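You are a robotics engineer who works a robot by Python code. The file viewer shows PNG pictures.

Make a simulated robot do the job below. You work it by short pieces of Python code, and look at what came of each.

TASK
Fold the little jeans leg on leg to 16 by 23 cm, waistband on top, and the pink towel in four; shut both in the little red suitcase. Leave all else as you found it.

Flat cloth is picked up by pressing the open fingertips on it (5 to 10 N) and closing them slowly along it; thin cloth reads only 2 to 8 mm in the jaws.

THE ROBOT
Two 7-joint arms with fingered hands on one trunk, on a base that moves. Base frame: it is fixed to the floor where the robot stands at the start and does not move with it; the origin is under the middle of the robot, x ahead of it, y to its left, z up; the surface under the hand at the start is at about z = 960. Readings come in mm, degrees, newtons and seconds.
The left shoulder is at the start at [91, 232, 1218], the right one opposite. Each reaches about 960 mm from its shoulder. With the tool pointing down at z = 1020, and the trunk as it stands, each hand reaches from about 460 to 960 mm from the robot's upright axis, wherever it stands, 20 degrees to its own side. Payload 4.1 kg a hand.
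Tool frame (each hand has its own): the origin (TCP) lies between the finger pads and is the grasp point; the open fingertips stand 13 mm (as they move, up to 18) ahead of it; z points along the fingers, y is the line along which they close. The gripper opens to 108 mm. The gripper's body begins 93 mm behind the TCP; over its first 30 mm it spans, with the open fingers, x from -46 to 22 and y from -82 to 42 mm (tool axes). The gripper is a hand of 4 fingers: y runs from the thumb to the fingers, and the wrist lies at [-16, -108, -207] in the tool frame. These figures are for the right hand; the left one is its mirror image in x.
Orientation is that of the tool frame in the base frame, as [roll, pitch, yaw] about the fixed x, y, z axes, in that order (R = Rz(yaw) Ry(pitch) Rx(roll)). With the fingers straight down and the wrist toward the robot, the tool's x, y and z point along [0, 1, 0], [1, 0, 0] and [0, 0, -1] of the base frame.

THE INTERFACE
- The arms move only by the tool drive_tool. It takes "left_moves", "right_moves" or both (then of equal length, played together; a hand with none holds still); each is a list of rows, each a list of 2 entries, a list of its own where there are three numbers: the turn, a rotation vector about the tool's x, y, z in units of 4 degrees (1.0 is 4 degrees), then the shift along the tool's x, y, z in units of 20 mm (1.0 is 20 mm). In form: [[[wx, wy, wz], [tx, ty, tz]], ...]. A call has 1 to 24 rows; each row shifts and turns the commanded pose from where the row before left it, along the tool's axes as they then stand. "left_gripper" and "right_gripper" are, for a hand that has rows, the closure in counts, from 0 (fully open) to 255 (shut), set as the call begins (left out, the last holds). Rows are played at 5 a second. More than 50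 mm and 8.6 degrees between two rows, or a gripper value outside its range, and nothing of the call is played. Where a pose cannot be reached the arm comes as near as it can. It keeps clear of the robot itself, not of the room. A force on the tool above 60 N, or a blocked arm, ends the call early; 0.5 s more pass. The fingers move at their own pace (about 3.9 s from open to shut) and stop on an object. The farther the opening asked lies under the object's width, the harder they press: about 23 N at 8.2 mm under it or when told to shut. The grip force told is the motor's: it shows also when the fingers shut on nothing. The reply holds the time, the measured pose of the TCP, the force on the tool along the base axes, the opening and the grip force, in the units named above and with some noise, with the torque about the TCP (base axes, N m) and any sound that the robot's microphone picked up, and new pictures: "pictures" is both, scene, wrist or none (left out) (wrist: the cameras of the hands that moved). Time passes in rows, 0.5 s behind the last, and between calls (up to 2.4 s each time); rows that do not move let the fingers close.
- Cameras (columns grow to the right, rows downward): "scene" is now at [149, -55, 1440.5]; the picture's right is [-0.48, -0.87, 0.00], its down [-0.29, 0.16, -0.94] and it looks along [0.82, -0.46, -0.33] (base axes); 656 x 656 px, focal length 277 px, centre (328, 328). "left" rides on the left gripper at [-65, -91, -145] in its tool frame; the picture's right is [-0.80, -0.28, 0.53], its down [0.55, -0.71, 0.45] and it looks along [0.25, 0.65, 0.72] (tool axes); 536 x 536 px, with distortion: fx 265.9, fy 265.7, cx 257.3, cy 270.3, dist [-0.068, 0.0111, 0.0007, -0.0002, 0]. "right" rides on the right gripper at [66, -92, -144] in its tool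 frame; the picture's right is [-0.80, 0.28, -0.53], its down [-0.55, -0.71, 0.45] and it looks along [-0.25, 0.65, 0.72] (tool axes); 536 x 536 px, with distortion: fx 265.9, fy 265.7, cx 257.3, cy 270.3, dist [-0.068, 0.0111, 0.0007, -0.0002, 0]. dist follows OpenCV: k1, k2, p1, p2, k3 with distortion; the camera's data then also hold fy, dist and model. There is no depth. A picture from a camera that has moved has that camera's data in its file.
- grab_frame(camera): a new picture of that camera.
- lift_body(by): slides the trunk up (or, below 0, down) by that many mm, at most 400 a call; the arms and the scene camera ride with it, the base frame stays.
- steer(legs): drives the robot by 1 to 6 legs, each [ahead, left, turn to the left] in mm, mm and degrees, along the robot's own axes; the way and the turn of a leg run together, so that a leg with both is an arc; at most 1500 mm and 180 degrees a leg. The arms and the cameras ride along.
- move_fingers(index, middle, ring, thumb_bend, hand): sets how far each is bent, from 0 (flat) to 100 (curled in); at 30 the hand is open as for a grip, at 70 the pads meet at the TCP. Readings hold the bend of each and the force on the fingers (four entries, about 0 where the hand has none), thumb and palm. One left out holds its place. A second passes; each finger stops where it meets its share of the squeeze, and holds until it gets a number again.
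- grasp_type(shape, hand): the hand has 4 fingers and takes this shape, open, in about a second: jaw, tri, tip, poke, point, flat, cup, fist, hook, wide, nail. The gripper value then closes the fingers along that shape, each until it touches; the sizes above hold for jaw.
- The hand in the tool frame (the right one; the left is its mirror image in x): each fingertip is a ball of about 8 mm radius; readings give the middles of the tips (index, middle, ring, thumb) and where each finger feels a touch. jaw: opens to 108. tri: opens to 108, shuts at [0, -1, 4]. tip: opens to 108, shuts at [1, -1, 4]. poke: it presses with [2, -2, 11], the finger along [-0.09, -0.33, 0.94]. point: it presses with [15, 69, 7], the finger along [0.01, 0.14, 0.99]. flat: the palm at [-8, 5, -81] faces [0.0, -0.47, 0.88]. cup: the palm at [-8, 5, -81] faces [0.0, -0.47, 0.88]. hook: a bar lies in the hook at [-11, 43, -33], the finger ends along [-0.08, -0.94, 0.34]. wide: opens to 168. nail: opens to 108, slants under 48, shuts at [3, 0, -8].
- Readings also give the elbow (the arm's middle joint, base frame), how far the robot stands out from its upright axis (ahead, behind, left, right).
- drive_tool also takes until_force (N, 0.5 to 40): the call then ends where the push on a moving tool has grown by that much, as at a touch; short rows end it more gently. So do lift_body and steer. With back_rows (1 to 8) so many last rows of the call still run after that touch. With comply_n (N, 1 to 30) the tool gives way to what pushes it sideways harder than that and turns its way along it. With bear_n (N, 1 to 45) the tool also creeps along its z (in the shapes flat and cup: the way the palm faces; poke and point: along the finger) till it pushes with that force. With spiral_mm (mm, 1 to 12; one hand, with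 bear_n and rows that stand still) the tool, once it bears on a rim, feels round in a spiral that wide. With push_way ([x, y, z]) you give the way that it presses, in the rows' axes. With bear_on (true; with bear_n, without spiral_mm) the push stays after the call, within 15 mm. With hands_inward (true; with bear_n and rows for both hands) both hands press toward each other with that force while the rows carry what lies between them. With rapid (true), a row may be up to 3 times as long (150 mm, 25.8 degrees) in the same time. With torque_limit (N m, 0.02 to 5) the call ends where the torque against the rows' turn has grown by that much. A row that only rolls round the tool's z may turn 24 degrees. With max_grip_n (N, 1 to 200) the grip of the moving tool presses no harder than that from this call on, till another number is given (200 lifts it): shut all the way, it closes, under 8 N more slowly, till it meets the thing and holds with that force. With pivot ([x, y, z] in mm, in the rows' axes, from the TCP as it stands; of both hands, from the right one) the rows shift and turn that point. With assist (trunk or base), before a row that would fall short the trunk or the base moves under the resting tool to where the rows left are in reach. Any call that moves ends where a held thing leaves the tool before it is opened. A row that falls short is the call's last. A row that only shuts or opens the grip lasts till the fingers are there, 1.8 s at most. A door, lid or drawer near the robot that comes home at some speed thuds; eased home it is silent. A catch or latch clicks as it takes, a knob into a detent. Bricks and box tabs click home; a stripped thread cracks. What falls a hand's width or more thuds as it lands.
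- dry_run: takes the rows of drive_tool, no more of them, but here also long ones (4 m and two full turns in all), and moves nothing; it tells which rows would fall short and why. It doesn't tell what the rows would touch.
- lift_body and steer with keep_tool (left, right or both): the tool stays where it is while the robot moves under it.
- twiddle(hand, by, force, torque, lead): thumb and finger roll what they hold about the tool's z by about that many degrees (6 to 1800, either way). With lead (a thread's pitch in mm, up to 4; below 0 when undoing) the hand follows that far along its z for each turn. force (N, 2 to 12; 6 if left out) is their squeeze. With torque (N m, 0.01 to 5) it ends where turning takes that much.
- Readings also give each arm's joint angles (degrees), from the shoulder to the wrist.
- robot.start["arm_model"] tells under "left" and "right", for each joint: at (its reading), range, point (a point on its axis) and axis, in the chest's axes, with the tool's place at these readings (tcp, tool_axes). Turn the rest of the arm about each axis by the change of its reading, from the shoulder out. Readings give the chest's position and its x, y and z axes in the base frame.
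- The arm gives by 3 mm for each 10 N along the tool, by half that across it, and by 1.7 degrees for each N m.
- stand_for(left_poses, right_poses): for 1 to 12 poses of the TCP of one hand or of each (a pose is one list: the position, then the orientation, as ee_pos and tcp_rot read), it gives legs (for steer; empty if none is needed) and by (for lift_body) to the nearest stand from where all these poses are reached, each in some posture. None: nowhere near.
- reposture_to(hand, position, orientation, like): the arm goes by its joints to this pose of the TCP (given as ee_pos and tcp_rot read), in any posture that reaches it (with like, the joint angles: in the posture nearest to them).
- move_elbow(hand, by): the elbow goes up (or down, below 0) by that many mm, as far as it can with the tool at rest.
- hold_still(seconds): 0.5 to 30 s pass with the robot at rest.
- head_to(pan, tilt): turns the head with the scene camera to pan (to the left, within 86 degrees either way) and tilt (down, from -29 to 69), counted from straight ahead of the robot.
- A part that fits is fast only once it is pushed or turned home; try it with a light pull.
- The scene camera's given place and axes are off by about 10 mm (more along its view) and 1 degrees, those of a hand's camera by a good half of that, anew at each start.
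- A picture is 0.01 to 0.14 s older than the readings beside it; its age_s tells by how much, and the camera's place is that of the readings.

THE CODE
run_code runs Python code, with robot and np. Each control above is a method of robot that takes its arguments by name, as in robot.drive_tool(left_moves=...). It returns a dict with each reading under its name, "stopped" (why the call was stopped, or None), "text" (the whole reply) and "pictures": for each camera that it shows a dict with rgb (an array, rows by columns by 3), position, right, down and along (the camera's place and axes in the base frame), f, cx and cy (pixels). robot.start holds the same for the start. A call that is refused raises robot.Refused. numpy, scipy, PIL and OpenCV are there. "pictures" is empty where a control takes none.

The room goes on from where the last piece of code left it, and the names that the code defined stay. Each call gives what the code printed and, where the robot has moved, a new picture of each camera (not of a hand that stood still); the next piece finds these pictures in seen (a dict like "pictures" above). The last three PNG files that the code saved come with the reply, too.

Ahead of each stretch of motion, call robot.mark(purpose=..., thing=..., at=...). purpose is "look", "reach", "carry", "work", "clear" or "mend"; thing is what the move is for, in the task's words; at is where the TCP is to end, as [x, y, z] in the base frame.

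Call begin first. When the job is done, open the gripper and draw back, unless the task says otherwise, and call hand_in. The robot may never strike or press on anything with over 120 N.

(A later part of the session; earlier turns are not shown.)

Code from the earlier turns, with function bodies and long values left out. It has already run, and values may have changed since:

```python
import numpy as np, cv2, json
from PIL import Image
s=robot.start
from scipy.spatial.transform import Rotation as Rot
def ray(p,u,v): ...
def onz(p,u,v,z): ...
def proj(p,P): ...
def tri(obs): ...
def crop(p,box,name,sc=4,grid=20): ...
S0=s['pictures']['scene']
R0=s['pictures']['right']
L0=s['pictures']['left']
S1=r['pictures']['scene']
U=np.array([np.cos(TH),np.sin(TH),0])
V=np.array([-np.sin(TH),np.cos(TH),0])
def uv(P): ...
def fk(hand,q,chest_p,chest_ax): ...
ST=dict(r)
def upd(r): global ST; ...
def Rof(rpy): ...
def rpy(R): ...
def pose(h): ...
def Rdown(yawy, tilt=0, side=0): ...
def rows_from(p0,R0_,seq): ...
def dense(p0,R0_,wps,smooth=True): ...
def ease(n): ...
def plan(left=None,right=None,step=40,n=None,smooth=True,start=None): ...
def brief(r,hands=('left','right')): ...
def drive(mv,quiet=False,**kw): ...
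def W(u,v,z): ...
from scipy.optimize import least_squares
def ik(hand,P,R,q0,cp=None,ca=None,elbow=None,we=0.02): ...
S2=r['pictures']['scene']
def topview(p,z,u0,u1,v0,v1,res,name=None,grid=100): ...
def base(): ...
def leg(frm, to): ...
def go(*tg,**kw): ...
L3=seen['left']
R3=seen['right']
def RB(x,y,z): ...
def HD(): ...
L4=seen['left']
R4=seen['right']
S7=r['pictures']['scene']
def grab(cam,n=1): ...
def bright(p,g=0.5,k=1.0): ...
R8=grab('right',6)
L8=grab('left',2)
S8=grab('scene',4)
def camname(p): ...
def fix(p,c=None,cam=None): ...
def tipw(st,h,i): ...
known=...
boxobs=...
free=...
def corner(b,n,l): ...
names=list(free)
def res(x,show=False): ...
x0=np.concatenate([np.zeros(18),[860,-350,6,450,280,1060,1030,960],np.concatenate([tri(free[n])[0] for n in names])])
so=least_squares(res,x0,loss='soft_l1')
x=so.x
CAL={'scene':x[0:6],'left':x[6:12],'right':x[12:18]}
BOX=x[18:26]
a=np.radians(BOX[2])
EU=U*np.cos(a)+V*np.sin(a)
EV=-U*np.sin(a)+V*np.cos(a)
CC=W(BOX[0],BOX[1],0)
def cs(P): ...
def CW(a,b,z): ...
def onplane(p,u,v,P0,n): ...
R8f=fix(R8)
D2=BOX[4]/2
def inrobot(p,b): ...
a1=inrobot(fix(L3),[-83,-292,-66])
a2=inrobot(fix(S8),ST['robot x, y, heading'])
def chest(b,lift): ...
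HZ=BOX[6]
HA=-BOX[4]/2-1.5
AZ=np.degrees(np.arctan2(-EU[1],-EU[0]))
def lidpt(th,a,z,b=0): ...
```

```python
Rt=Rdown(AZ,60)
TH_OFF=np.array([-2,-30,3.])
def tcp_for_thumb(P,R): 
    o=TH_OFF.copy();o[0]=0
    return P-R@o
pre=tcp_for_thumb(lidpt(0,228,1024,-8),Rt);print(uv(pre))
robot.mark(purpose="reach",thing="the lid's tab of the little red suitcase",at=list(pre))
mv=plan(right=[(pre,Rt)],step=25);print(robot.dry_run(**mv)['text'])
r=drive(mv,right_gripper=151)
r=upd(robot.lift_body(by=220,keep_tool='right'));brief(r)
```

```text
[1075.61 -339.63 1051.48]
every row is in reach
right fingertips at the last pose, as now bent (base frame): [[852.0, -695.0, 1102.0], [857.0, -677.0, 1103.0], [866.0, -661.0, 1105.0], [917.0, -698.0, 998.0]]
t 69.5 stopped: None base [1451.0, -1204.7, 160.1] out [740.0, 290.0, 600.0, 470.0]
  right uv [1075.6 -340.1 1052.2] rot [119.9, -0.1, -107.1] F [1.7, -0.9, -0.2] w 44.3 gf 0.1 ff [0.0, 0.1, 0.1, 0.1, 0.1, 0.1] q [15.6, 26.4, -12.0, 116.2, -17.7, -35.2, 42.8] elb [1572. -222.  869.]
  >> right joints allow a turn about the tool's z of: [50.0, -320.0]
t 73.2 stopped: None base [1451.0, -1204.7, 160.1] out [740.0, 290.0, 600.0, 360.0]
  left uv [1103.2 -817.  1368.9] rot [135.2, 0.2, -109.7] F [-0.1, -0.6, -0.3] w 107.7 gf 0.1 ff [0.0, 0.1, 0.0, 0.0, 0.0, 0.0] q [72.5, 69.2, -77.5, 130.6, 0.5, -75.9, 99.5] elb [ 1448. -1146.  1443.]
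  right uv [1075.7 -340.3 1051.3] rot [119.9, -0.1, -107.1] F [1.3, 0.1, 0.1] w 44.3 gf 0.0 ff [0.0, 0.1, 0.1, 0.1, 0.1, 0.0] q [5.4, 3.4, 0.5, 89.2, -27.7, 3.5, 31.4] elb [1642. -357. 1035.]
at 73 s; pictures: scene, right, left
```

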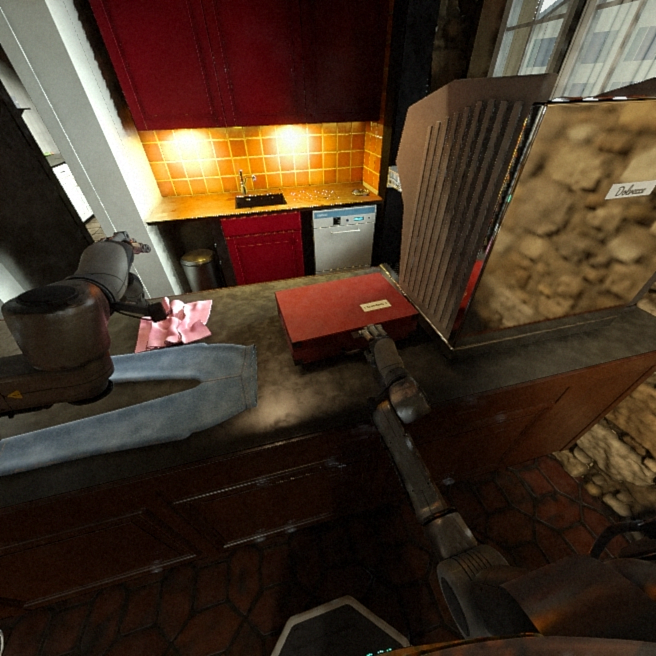

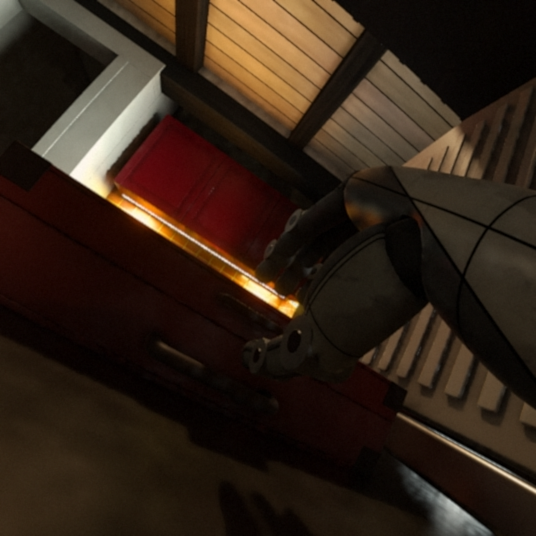

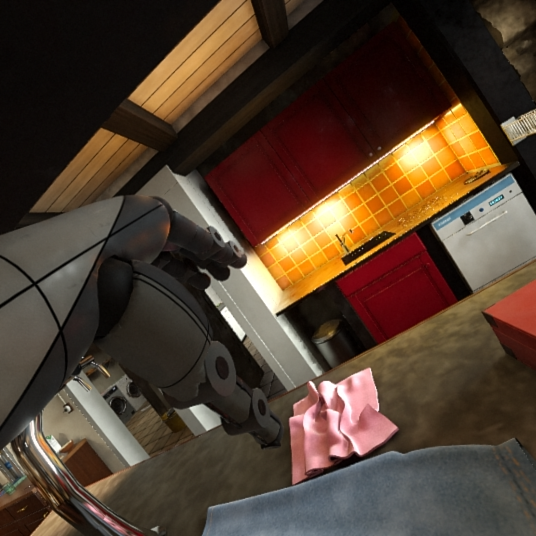

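```python
def G(cam,n=3):
    p=grab(cam,n);p['cam']=cam;return fix(p)
S9=G('scene');R9=G('right',6)
print('edge',[uv(onz(S9,*q,961)) for q in[(100,478),(300,428),(500,382)]],'foot',[uv(onz(S9,*q,0)) for q in[(100,600),(300,535)]])
def overlay(p,segs,col=(0,255,0),pts=()):
    q=dict(p);im=p['rgb'].copy();q['rgb']=im;q['segs']=segs;q['pts']=pts;return q
def crop2(p,box,name,sc=4,segs=(),pts=(),grid=20):
    crop(p,box,name,sc,grid);im=np.array(Image.open(name));x0,y0=box[:2]
    for A,B in segs:
        P=proj(p,np.linspace(A,B,20));P=((P-[x0,y0]+.5)*sc).round().astype(np.int32)
        cv2.polylines(im,[P],False,(0,255,0),1)
    for A in pts:
        P=((proj(p,A)[0]-[x0,y0]+.5)*sc).round().astype(int);cv2.circle(im,tuple(map(int,P)),3,(255,255,0),1)
    Image.fromarray(im).save(name)
def rect(f,a0,a1,b0,b1,z): c=[f(a0,b0,z),f(a1,b0,z),f(a1,b1,z),f(a0,b1,z)];return [(c[i],c[(i+1)%4]) for i in range(4)]
L2=BOX[3]/2
segs=rect(CW,D2,175,-30,30,1049)+[(CW(D2,-L2,z),CW(D2,L2,z)) for z in(961,1025,1064)]
crop2(bright(R9,.5,4),(120,220,420,460),'a.png',5,segs,[tipw(ST,'right',i) for i in range(4)])
crop(bright(R9,.5,4),(180,260,320,420),'b.png',8)
print(ST['right_fingertips'])
topview(bright(S9,.6,1.5),961,450,1400,-1500,0,1.3,'c.png');
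```

```text
edge [array([ 1252.66, -1048.98,   961.  ]), array([1251.23, -577.81,  961.  ]), array([1262.29,   31.7 ,  961.  ])] foot [array([ 1244.3 , -1522.83,     0.  ]), array([1240.37, -656.07,    0.  ])]
[[9.2, 28.9, 3.3], [-10.2, 31.0, 4.0], [-25.7, 30.3, -0.1], [-1.7, -30.1, 3.8]]
at 73 s; pictures: a.png, b.png, c.png
```

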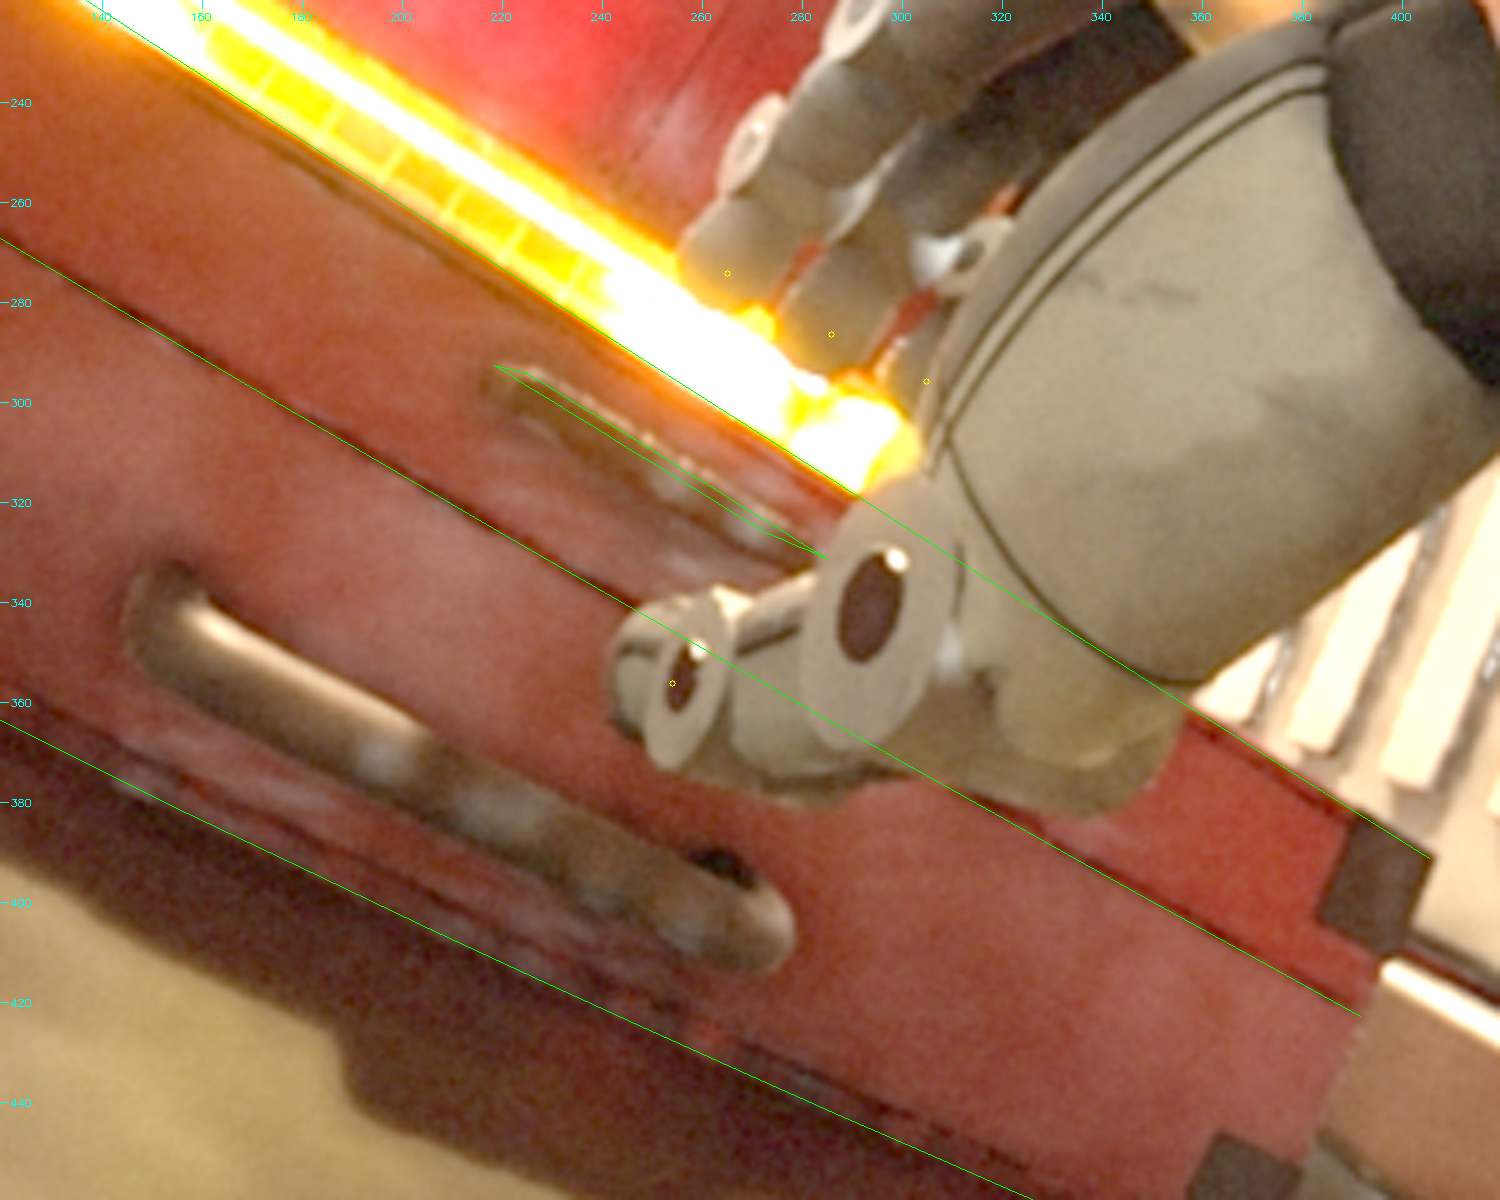

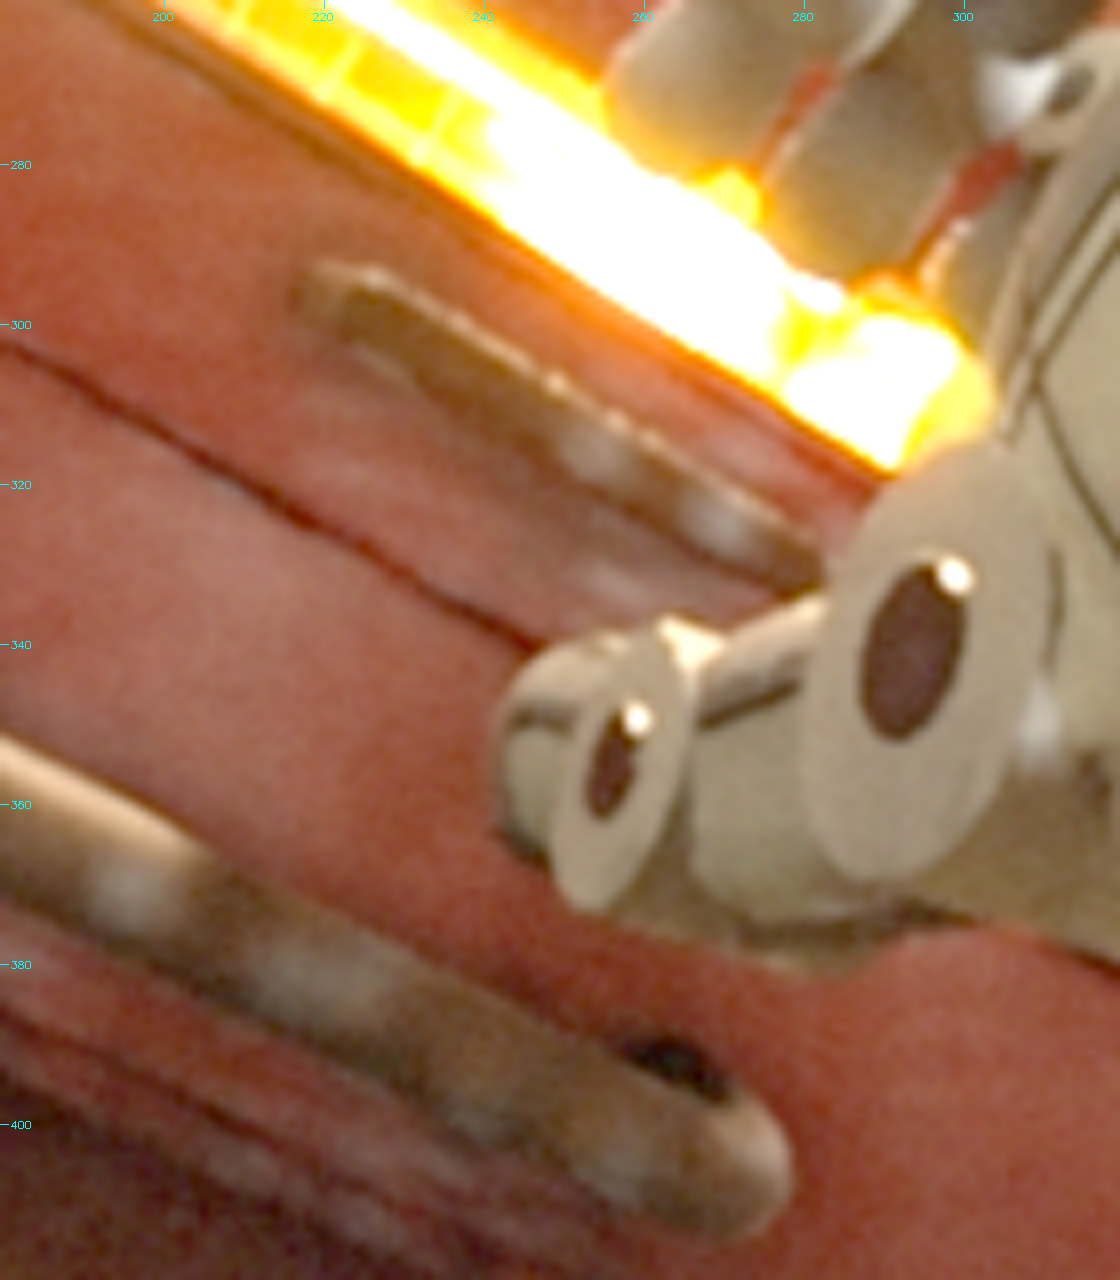

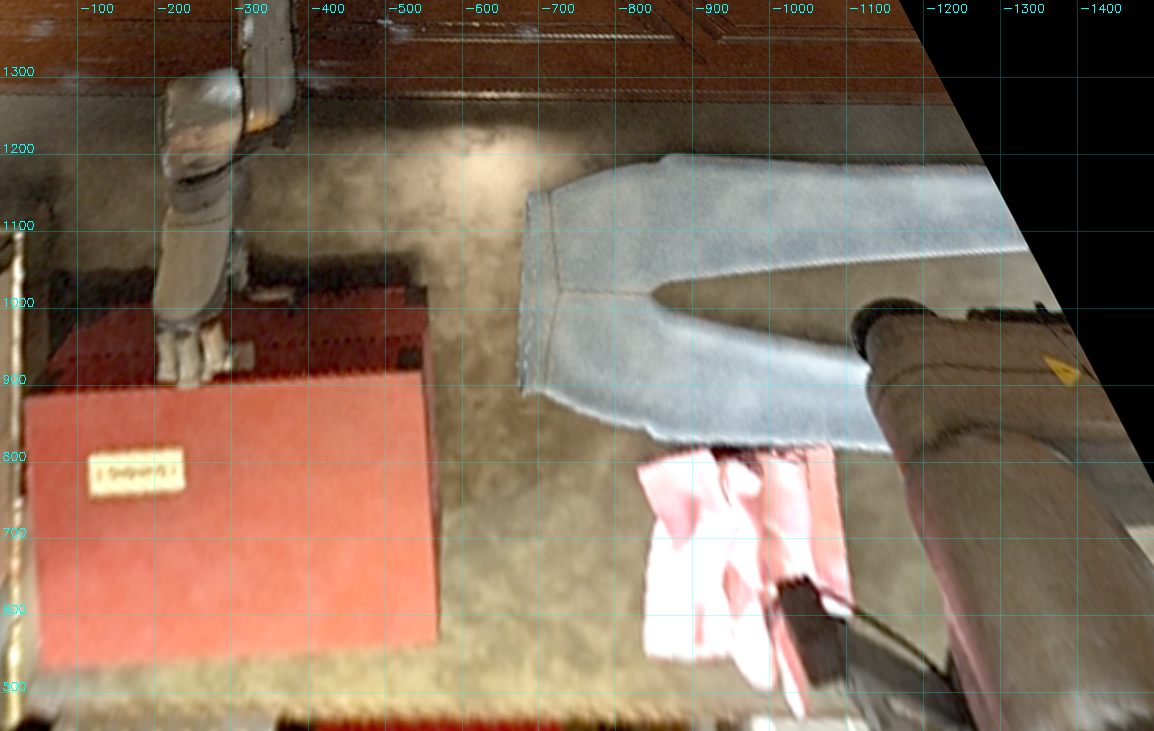

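```python
r=go((1580,-640,188),keep_tool='right');brief(r)
```

```text
[[203.37   7.46   7.3 ]]
base uv [1581.31 -638.35  187.9 ] stopped None out [740.0, 290.0, 600.0, 420.0]
t 78.0 stopped: None base [1255.6, -1153.9, 167.3] out [740.0, 290.0, 600.0, 420.0]
  left uv [ 933.8 -925.5 1370.3] rot [135.1, 0.2, -102.3] F [1.7, -1.2, 0.6] w 107.7 gf 0.1 ff [0.0, 0.0, 0.0, 0.0, 0.1, 0.0] q [72.6, 69.2, -77.4, 130.5, 0.6, -75.8, 99.4] elb [ 1317. -1208.  1443.]
  right uv [1076.  -341.8 1052.4] rot [120.1, 0.0, -106.9] F [0.2, -0.4, -0.6] w 44.3 gf 0.1 ff [0.0, 0.1, 0.1, 0.0, 0.0, 0.0] q [-28.8, 2.5, 4.0, 115.9, -31.2, 10.4, 37.7] elb [1637. -380. 1063.]
at 78 s; pictures: scene, left
```

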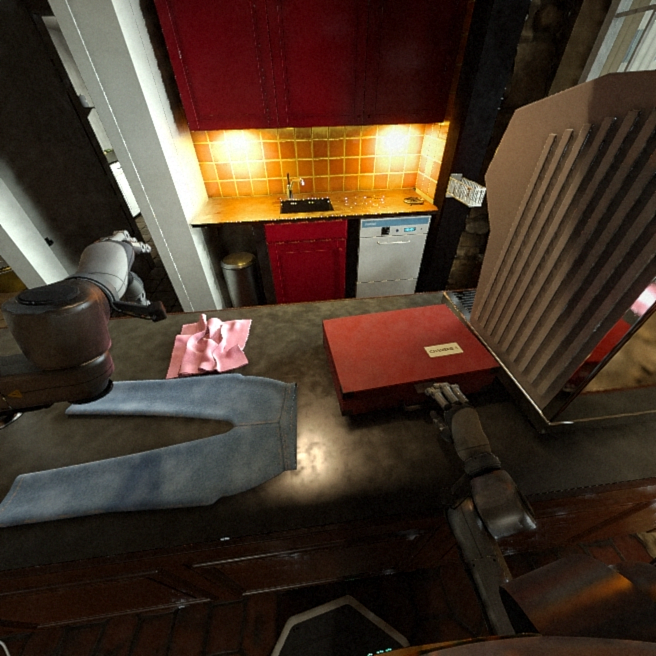

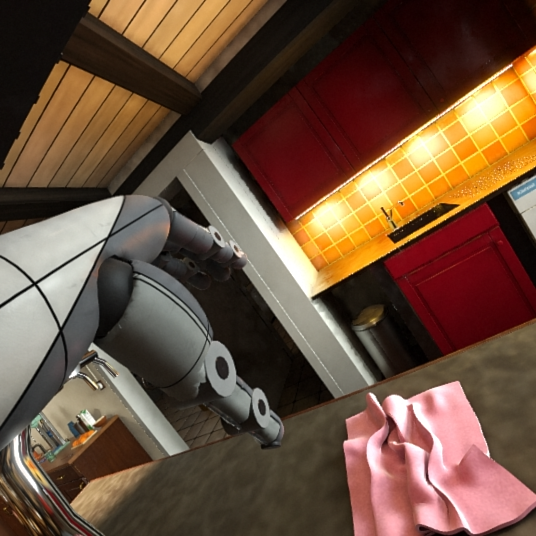

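```python
S10=G('scene');L10=G('left')
p1=tcp_for_thumb(lidpt(0,163,1025,-8),Rt)
robot.mark(purpose="reach",thing="the lid's tab of the little red suitcase",at=list(p1))
r=drive(plan(right=[(p1,Rt)],n=4))
p2=tcp_for_thumb(lidpt(8,163,1035,-8),Rt)
robot.mark(purpose="work",thing="open the lid of the little red suitcase",at=list(lidpt(100,164,1046,-8)))
r=drive(plan(right=[(tcp_for_thumb(lidpt(0,163,1035,-8),Rt),Rt),(tcp_for_thumb(lidpt(4,163,1035,-8),Rt),Rt),(p2,Rt)],n=6),until_force=14,pictures='both')
print([ (k,v) for k,v in r.items() if 'touch' in k])
```

```text
t 79.9 stopped: None base [1255.7, -1154.0, 167.3] out [740.0, 290.0, 600.0, 430.0]
  right uv [1010.6 -343.1 1050.7] rot [120.2, 0.0, -106.9] F [1.4, 0.1, -0.3] w 44.3 gf 0.1 ff [0.0, 0.1, 0.0, 0.1, 0.0, 0.0] q [-19.4, 4.7, 4.5, 110.0, -30.2, 6.3, 37.3] elb [1575. -367. 1043.]
  >> right joints allow a turn about the tool's z of: [20.0, -300.0]
t 82.6 stopped: None base [1255.7, -1154.0, 167.3] out [740.0, 290.0, 600.0, 430.0]
  right uv [1005.9 -343.6 1105.8] rot [120.1, -0.1, -106.9] F [1.0, 0.5, -3.3] w 44.3 gf 0.1 ff [0.0, 0.0, 0.1, 0.0, 1.5, 0.1] q [-18.8, 10.6, 1.6, 118.2, -29.7, -4.0, 41.0] elb [1568. -331. 1048.]
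  >> right joints allow a turn about the tool's z of: [20.0, -300.0]
[('right_touch', [None, None, None, [-2.7, -25.3, -5.8]])]
at 83 s; pictures: scene, right
```

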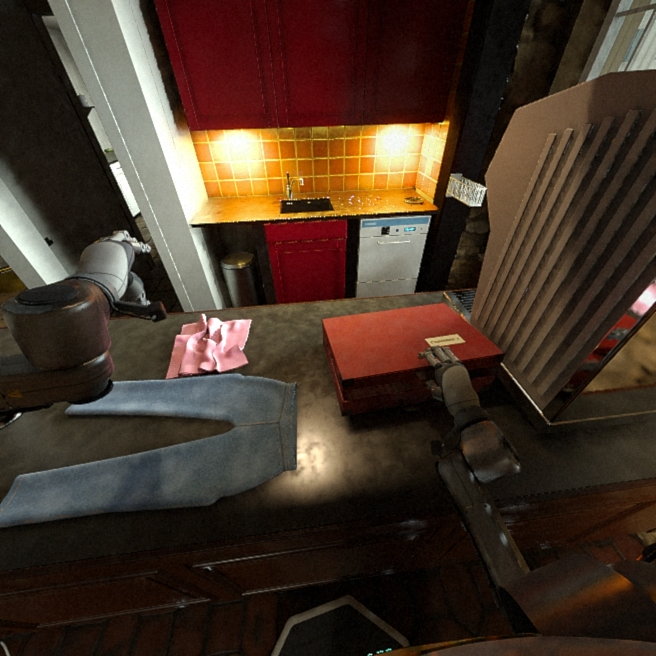

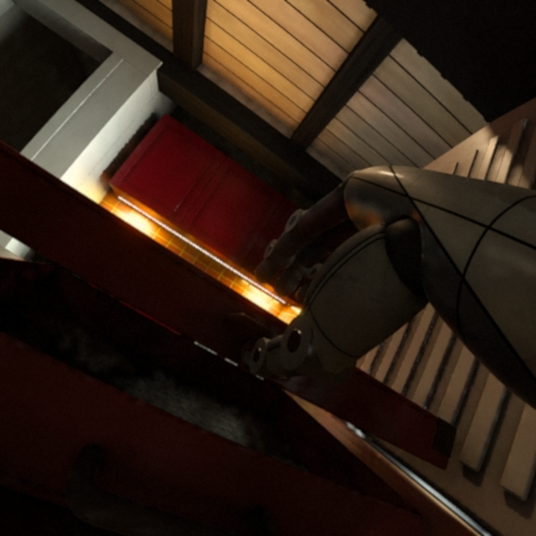

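```python
def seqmv(h,seq): return {h+'_moves':rows_from(*pose(h),seq)}
seq=[(tcp_for_thumb(lidpt(t,163,1035,-8),Rt),Rt) for t in(11,16,21,26)]
r=drive(seqmv('right',seq))
seq=[(lidpt(t,164.5,1046,-8),Rdown(AZ,min(60,90-t))) for t in (31.5,34,38,43,49,55,61,67,72,75)]
mv=seqmv('right',seq);print(robot.dry_run(**mv)['text'].split('\n')[0])
r=drive(mv,right_gripper=222,pictures='both')
```

```text
t 83.9 stopped: None base [1255.7, -1154.0, 167.3] out [740.0, 290.0, 600.0, 460.0]
  right uv [ 975.5 -345.2 1198.3] rot [119.8, 0.1, -106.9] F [0.1, 0.8, -3.7] w 43.5 gf 0.0 ff [0.0, 0.0, 0.0, 0.1, 1.5, 0.1] q [-11.6, 23.1, -1.7, 127.5, -25.7, -22.8, 45.6] elb [1507. -258. 1062.]
  >> right joints allow a turn about the tool's z of: [40.0, -310.0]
every row is in reach
t 86.4 stopped: None base [1255.7, -1153.9, 167.3] out [810.0, 290.0, 600.0, 590.0]
  right uv [ 772.5 -358.  1334.4] rot [165.1, -0.1, -107.4] F [1.0, -1.2, -0.5] w 12.4 gf 0.0 ff [0.0, 0.0, 0.1, 0.0, 0.3, 0.0] q [48.7, 54.4, -19.4, 101.1, 39.9, -81.5, 38.0] elb [1174. -187. 1312.]
  >> right joints allow a turn about the tool's z of: [60.0, -120.0]
at 86 s; pictures: scene, right
```

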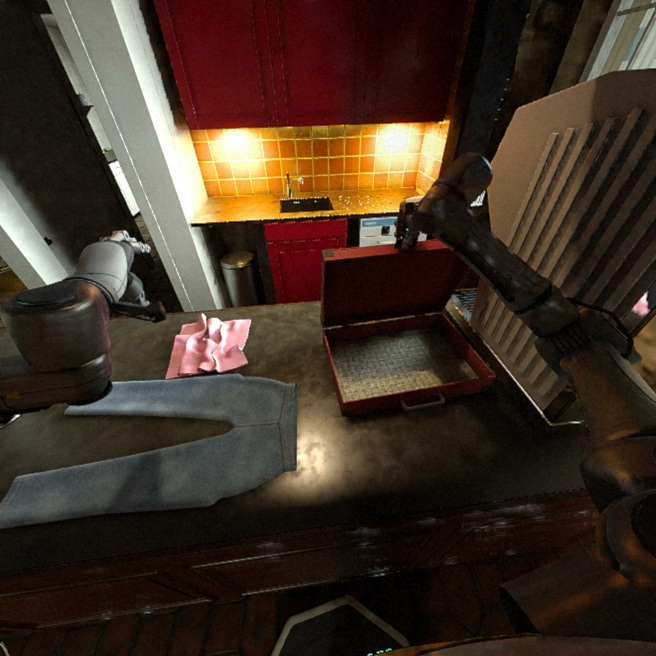

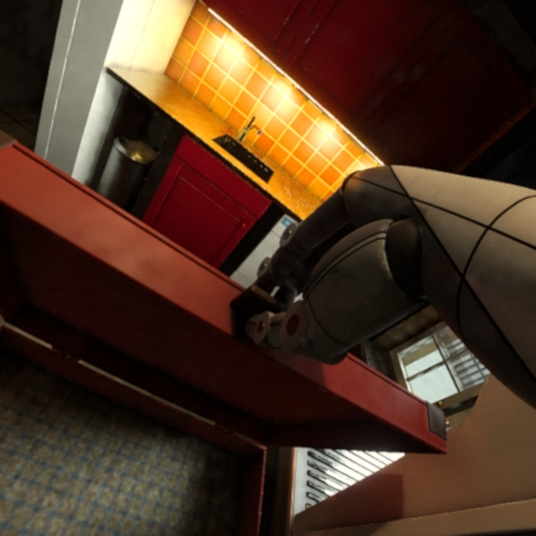

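```python
seq=[(lidpt(t,165,1046,-8),Rdown(AZ,tl)) for t,tl in ((78,13),(83,11),(88,9),(92,8),(95,8))]
mv=seqmv('right',seq);print(robot.dry_run(**mv)['text'].split('\n')[0])
r=drive(mv,pictures='both');print(r.get('right_touch'))
def lidsegs(th): 
    c=[lidpt(th,D2,1025,-L2),lidpt(th,D2,1025,L2),lidpt(th,D2,1064,L2),lidpt(th,D2,1064,-L2)]
    return [(c[i],c[(i+1)%4]) for i in range(4)]+[(c[0],lidpt(th,-D2,1025,-L2)),(c[1],lidpt(th,-D2,1025,L2))]+rect(lambda a,b,z:lidpt(th,a,z,b),D2,175,-30,30,1043)
crop2(bright(G('right'),.6,2),(0,100,536,500),'a.png',2,lidsegs(95)+rect(CW,-D2,D2,-L2,L2,1025))
```

```text
every row is in reach
t 87.2 stopped: stopped in row 1 (right hand): the held thing left the tool; the commanded pose is now the measured one base [1255.7, -1154.0, 167.3] out [820.0, 290.0, 600.0, 580.0]
  right uv [ 760.3 -358.9 1336.1] rot [166.7, 0.2, -106.8] F [0.9, -0.6, 0.2] w 12.2 gf 0.1 ff [0.1, 0.0, 0.0, 0.0, 0.4, 0.0] q [51.5, 53.6, -20.7, 97.0, 41.3, -81.6, 35.8] elb [1163. -196. 1321.]
  >> right joints allow a turn about the tool's z of: [140.0, -100.0]
  >> stopped in row 1 (right hand): the held thing left the tool; the commanded pose is now the measured one
[None, None, None, [1.6, -13.6, 9.2]]
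at 87 s; pictures: scene, right, a.png
```

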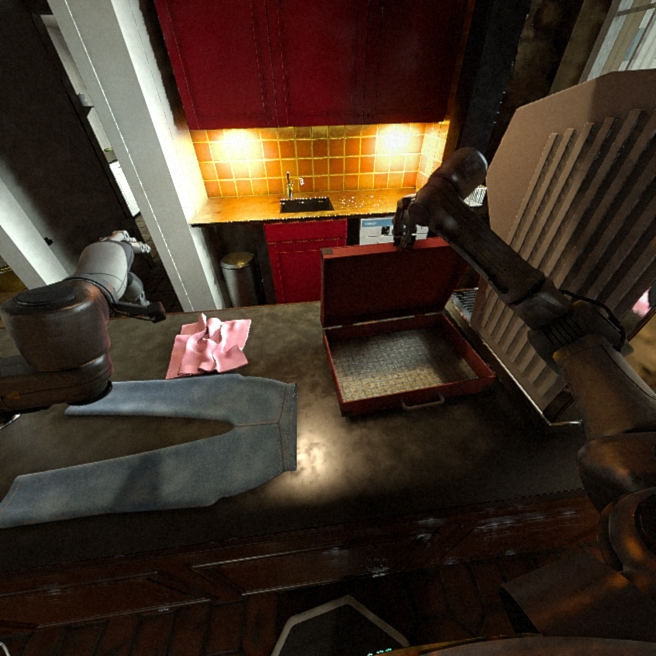

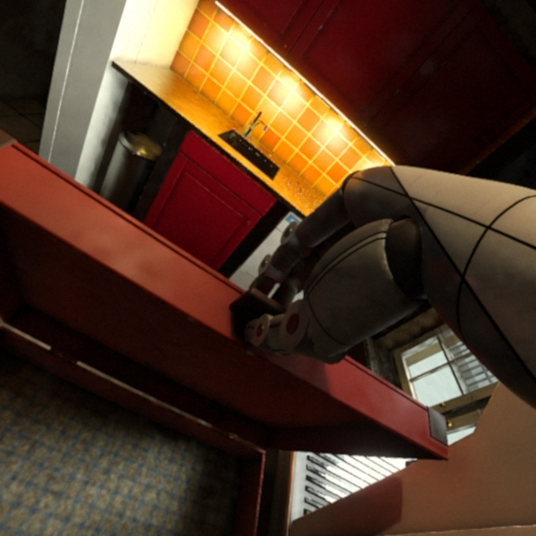

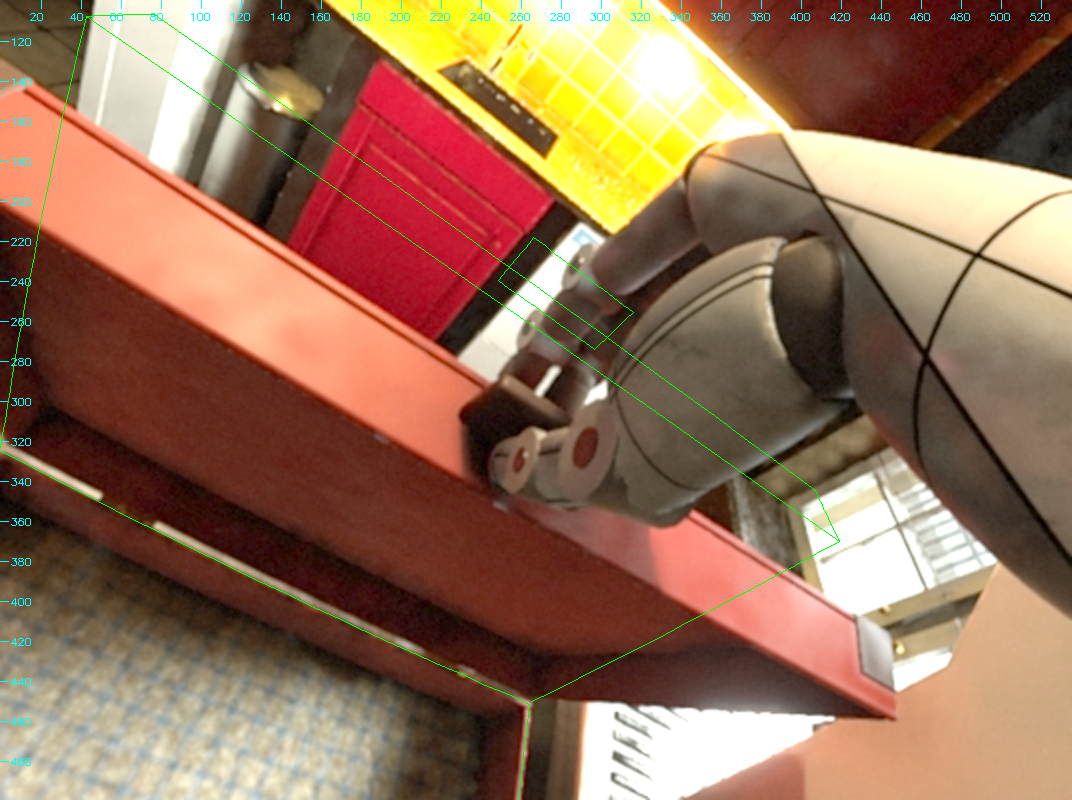

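```python
print(ST['right_fingertips'])
seq=[(lidpt(t,167.5,1046,-8),Rdown(AZ,tl)) for t,tl in ((80,12),(84,10),(88,9),(92,8),(95,8))]
mv=seqmv('right',seq);print(robot.dry_run(**mv)['text'].split('\n')[0])
r=drive(mv,pictures='both');print(r.get('right_touch'))
crop2(bright(G('right'),.6,2),(0,100,536,500),'a.png',2,lidsegs(95)+rect(CW,-D2,D2,-L2,L2,1025))
```

```text
[[8.2, 15.2, 5.7], [-9.1, 14.8, 3.2], [-26.4, 15.2, 0.3], [0.1, -15.6, 2.7]]
every row is in reach
t 88.6 stopped: None base [1255.7, -1154.0, 167.3] out [920.0, 290.0, 600.0, 500.0]
  right uv [ 662.9 -366.2 1339.4] rot [172.2, 0.2, -106.8] F [1.3, -1.0, 2.3] w 13.2 gf 0.0 ff [0.0, 0.0, 0.0, 0.1, 1.7, 0.0] q [68.6, 45.1, -28.2, 63.9, 44.7, -75.2, 22.9] elb [1104. -278. 1380.]
  >> right joints allow a turn about the tool's z of: [70.0, -40.0]
[None, None, None, [3.5, -17.0, 13.1]]
at 89 s; pictures: scene, right, a.png
```

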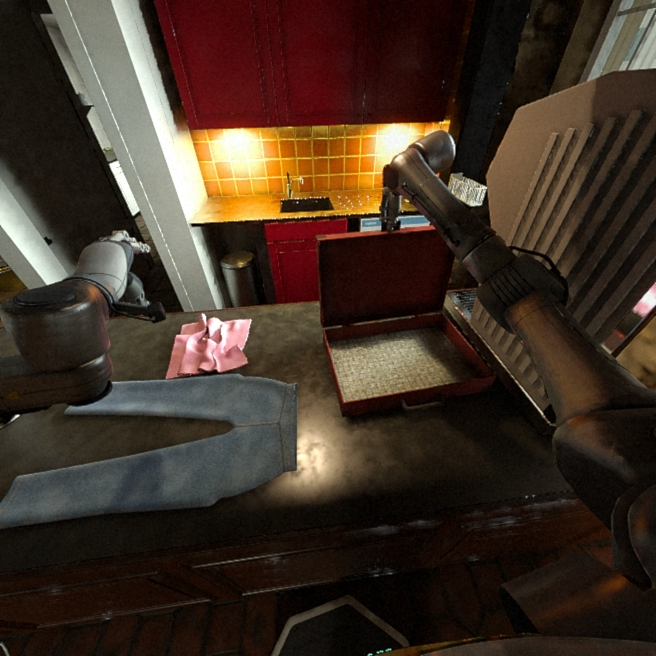

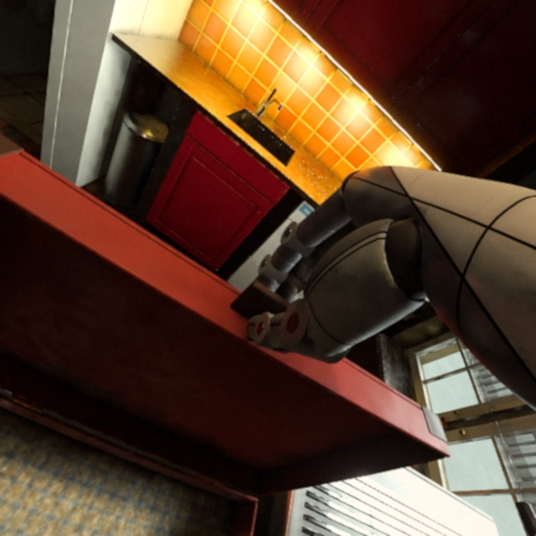

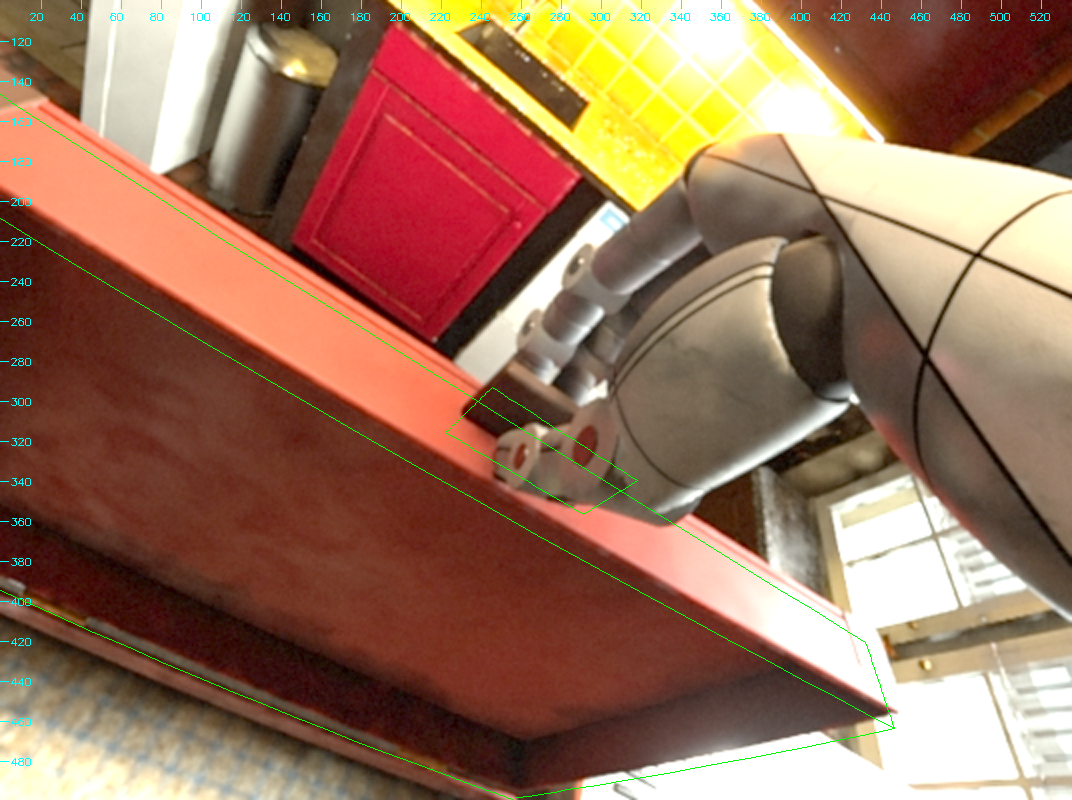

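```python
seq=[(lidpt(t,171.5,1046,-8),Rdown(AZ,tl)) for t,tl in ((96,8),(98,8.5),(99.5,9))]
mv=seqmv('right',seq);print(robot.dry_run(**mv)['text'].split('\n')[0])
r=drive(mv);print(r.get('right_touch'))
R11=G('right');S11=G('scene')
crop2(bright(R11,.6,2),(0,100,536,500),'a.png',2,lidsegs(100)+rect(CW,-D2,D2,-L2,L2,1025))
crop2(bright(S11,.6,2),(290,190,520,430),'b.png',4,lidsegs(100)+rect(CW,-D2,D2,-L2,L2,1025))
```

```text
every row is in reach
t 89.7 stopped: None base [1255.7, -1154.0, 167.3] out [950.0, 290.0, 600.0, 480.0]
  right uv [ 638.4 -367.1 1337.7] rot [171.1, -0.2, -107.4] F [1.1, -1.0, 1.8] w 13.8 gf 0.0 ff [0.2, 0.2, 0.5, 0.1, 1.7, 0.0] q [72.0, 42.5, -29.5, 55.0, 44.4, -70.5, 20.2] elb [1095. -301. 1393.]
  >> right joints allow a turn about the tool's z of: [60.0, -30.0]
[None, None, [-26.2, 10.0, -2.6], [3.3, -20.3, 13.8]]
at 90 s; pictures: scene, right, a.png, b.png
```

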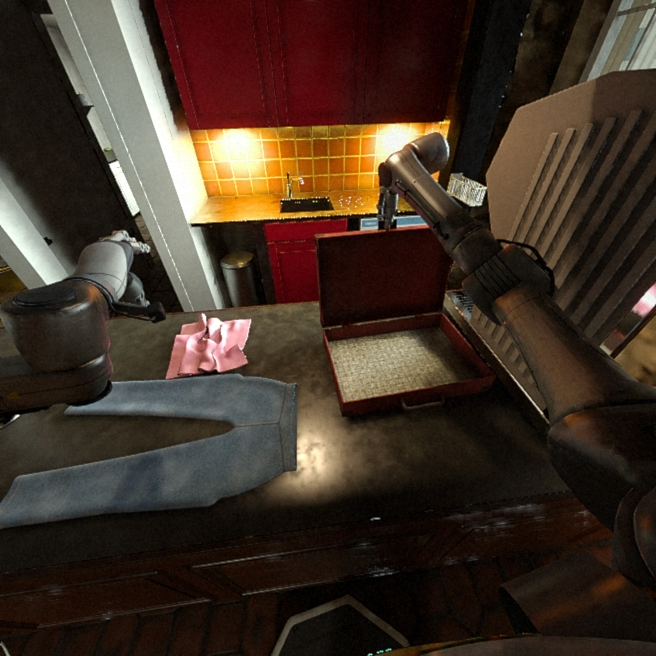

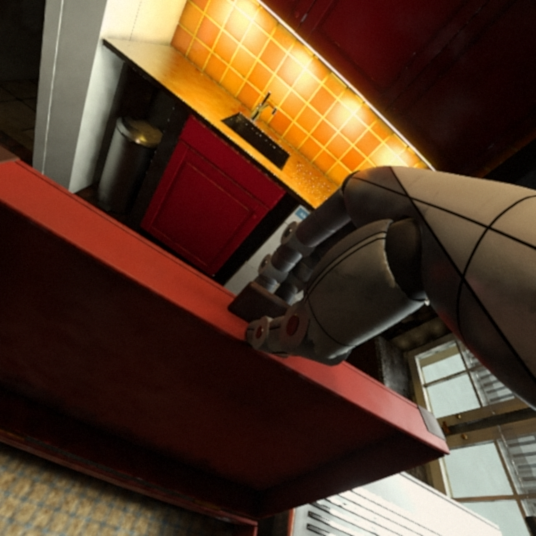

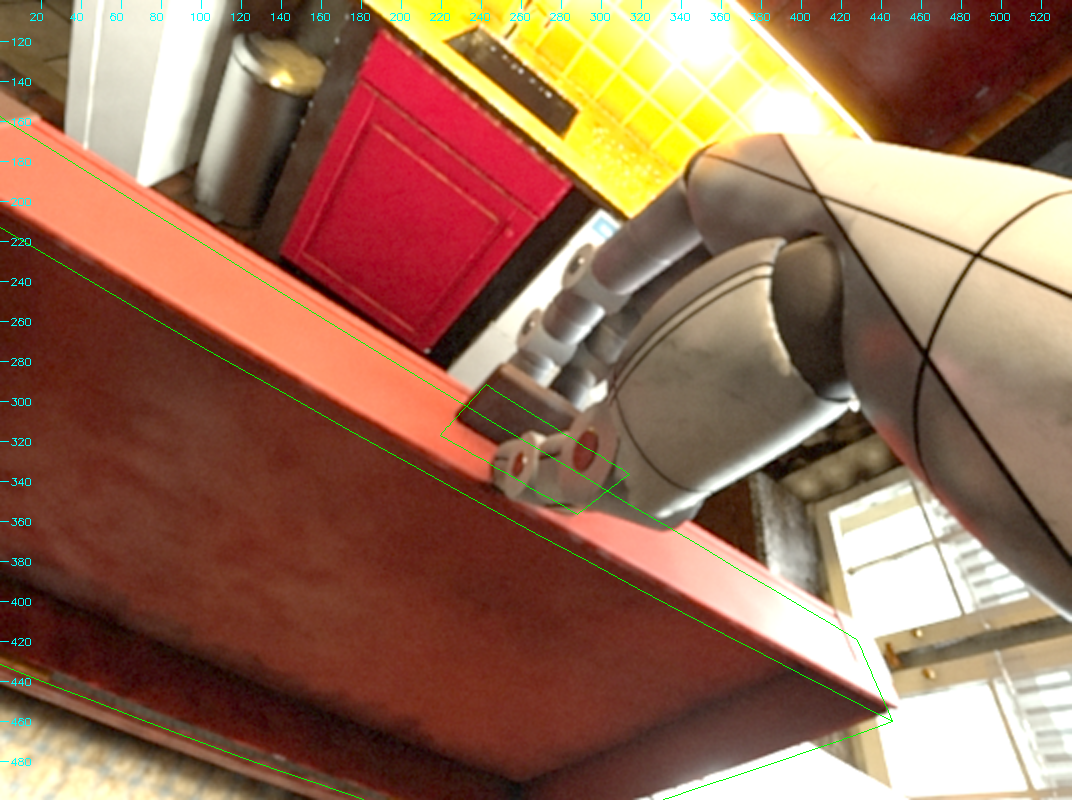

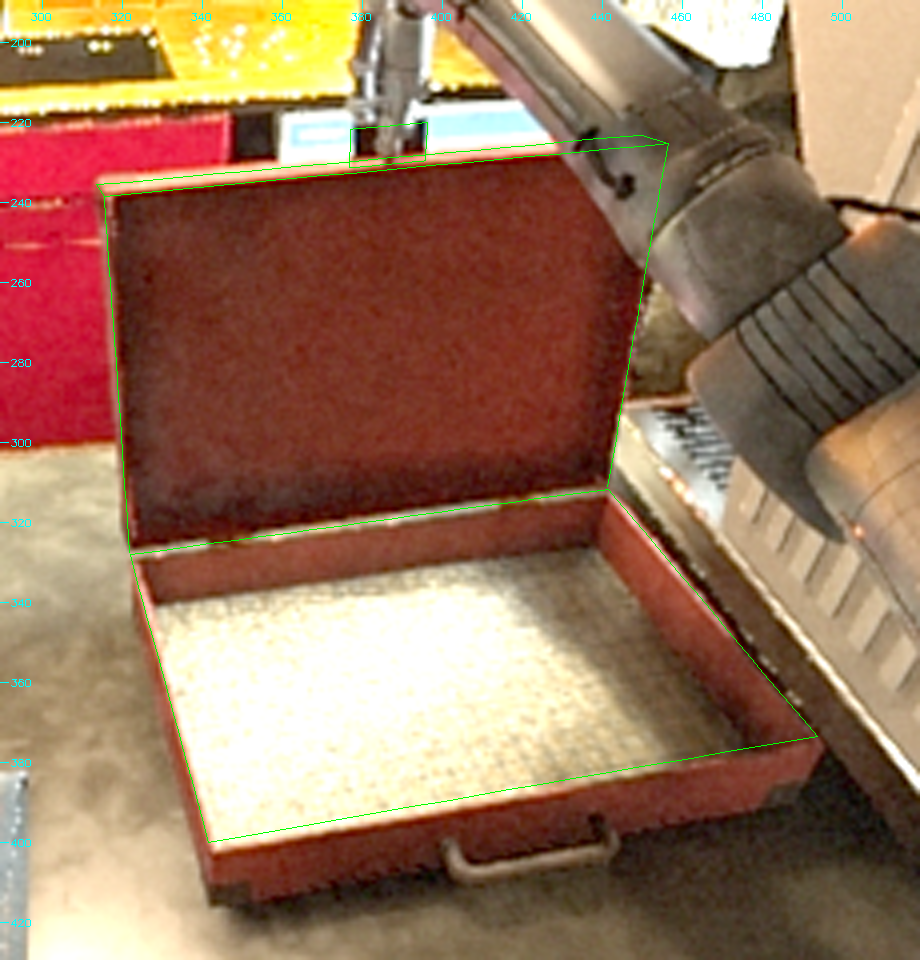

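```python
seq=[(lidpt(t,171,1046,-8),Rdown(AZ,tl)) for t,tl in ((100,9),(100.5,9.3),(101,9.6),(101.5,10),(101.5,10))]
mv=seqmv('right',seq);print(robot.dry_run(**mv)['text'].split('\n')[0])
r=drive(mv,right_gripper=165);print(r.get('right_touch'),r['right_fingertips'])
R11=G('right');S11=G('scene')
crop2(bright(R11,.6,2),(0,100,536,500),'a.png',2,lidsegs(105)+rect(CW,-D2,D2,-L2,L2,1025))
```

```text
every row is in reach
t 91.2 stopped: None base [1255.7, -1154.0, 167.3] out [970.0, 290.0, 600.0, 470.0]
  right uv [ 627.5 -369.4 1338.9] rot [169.9, 0.0, -106.8] F [-0.6, -1.9, 8.0] w 38.3 gf 0.1 ff [0.0, 0.0, 0.0, 0.0, 9.1, 0.0] q [73.5, 41.4, -30.2, 51.0, 44.5, -67.6, 18.2] elb [1090. -311. 1399.]
  >> right joints allow a turn about the tool's z of: [50.0, -20.0]
[None, None, None, [2.6, -29.9, 13.1]] [[8.4, 25.3, 5.6], [-8.9, 26.7, 3.7], [-29.1, 27.1, 0.0], [-1.9, -26.4, 2.7]]
at 91 s; pictures: scene, right, a.png
```

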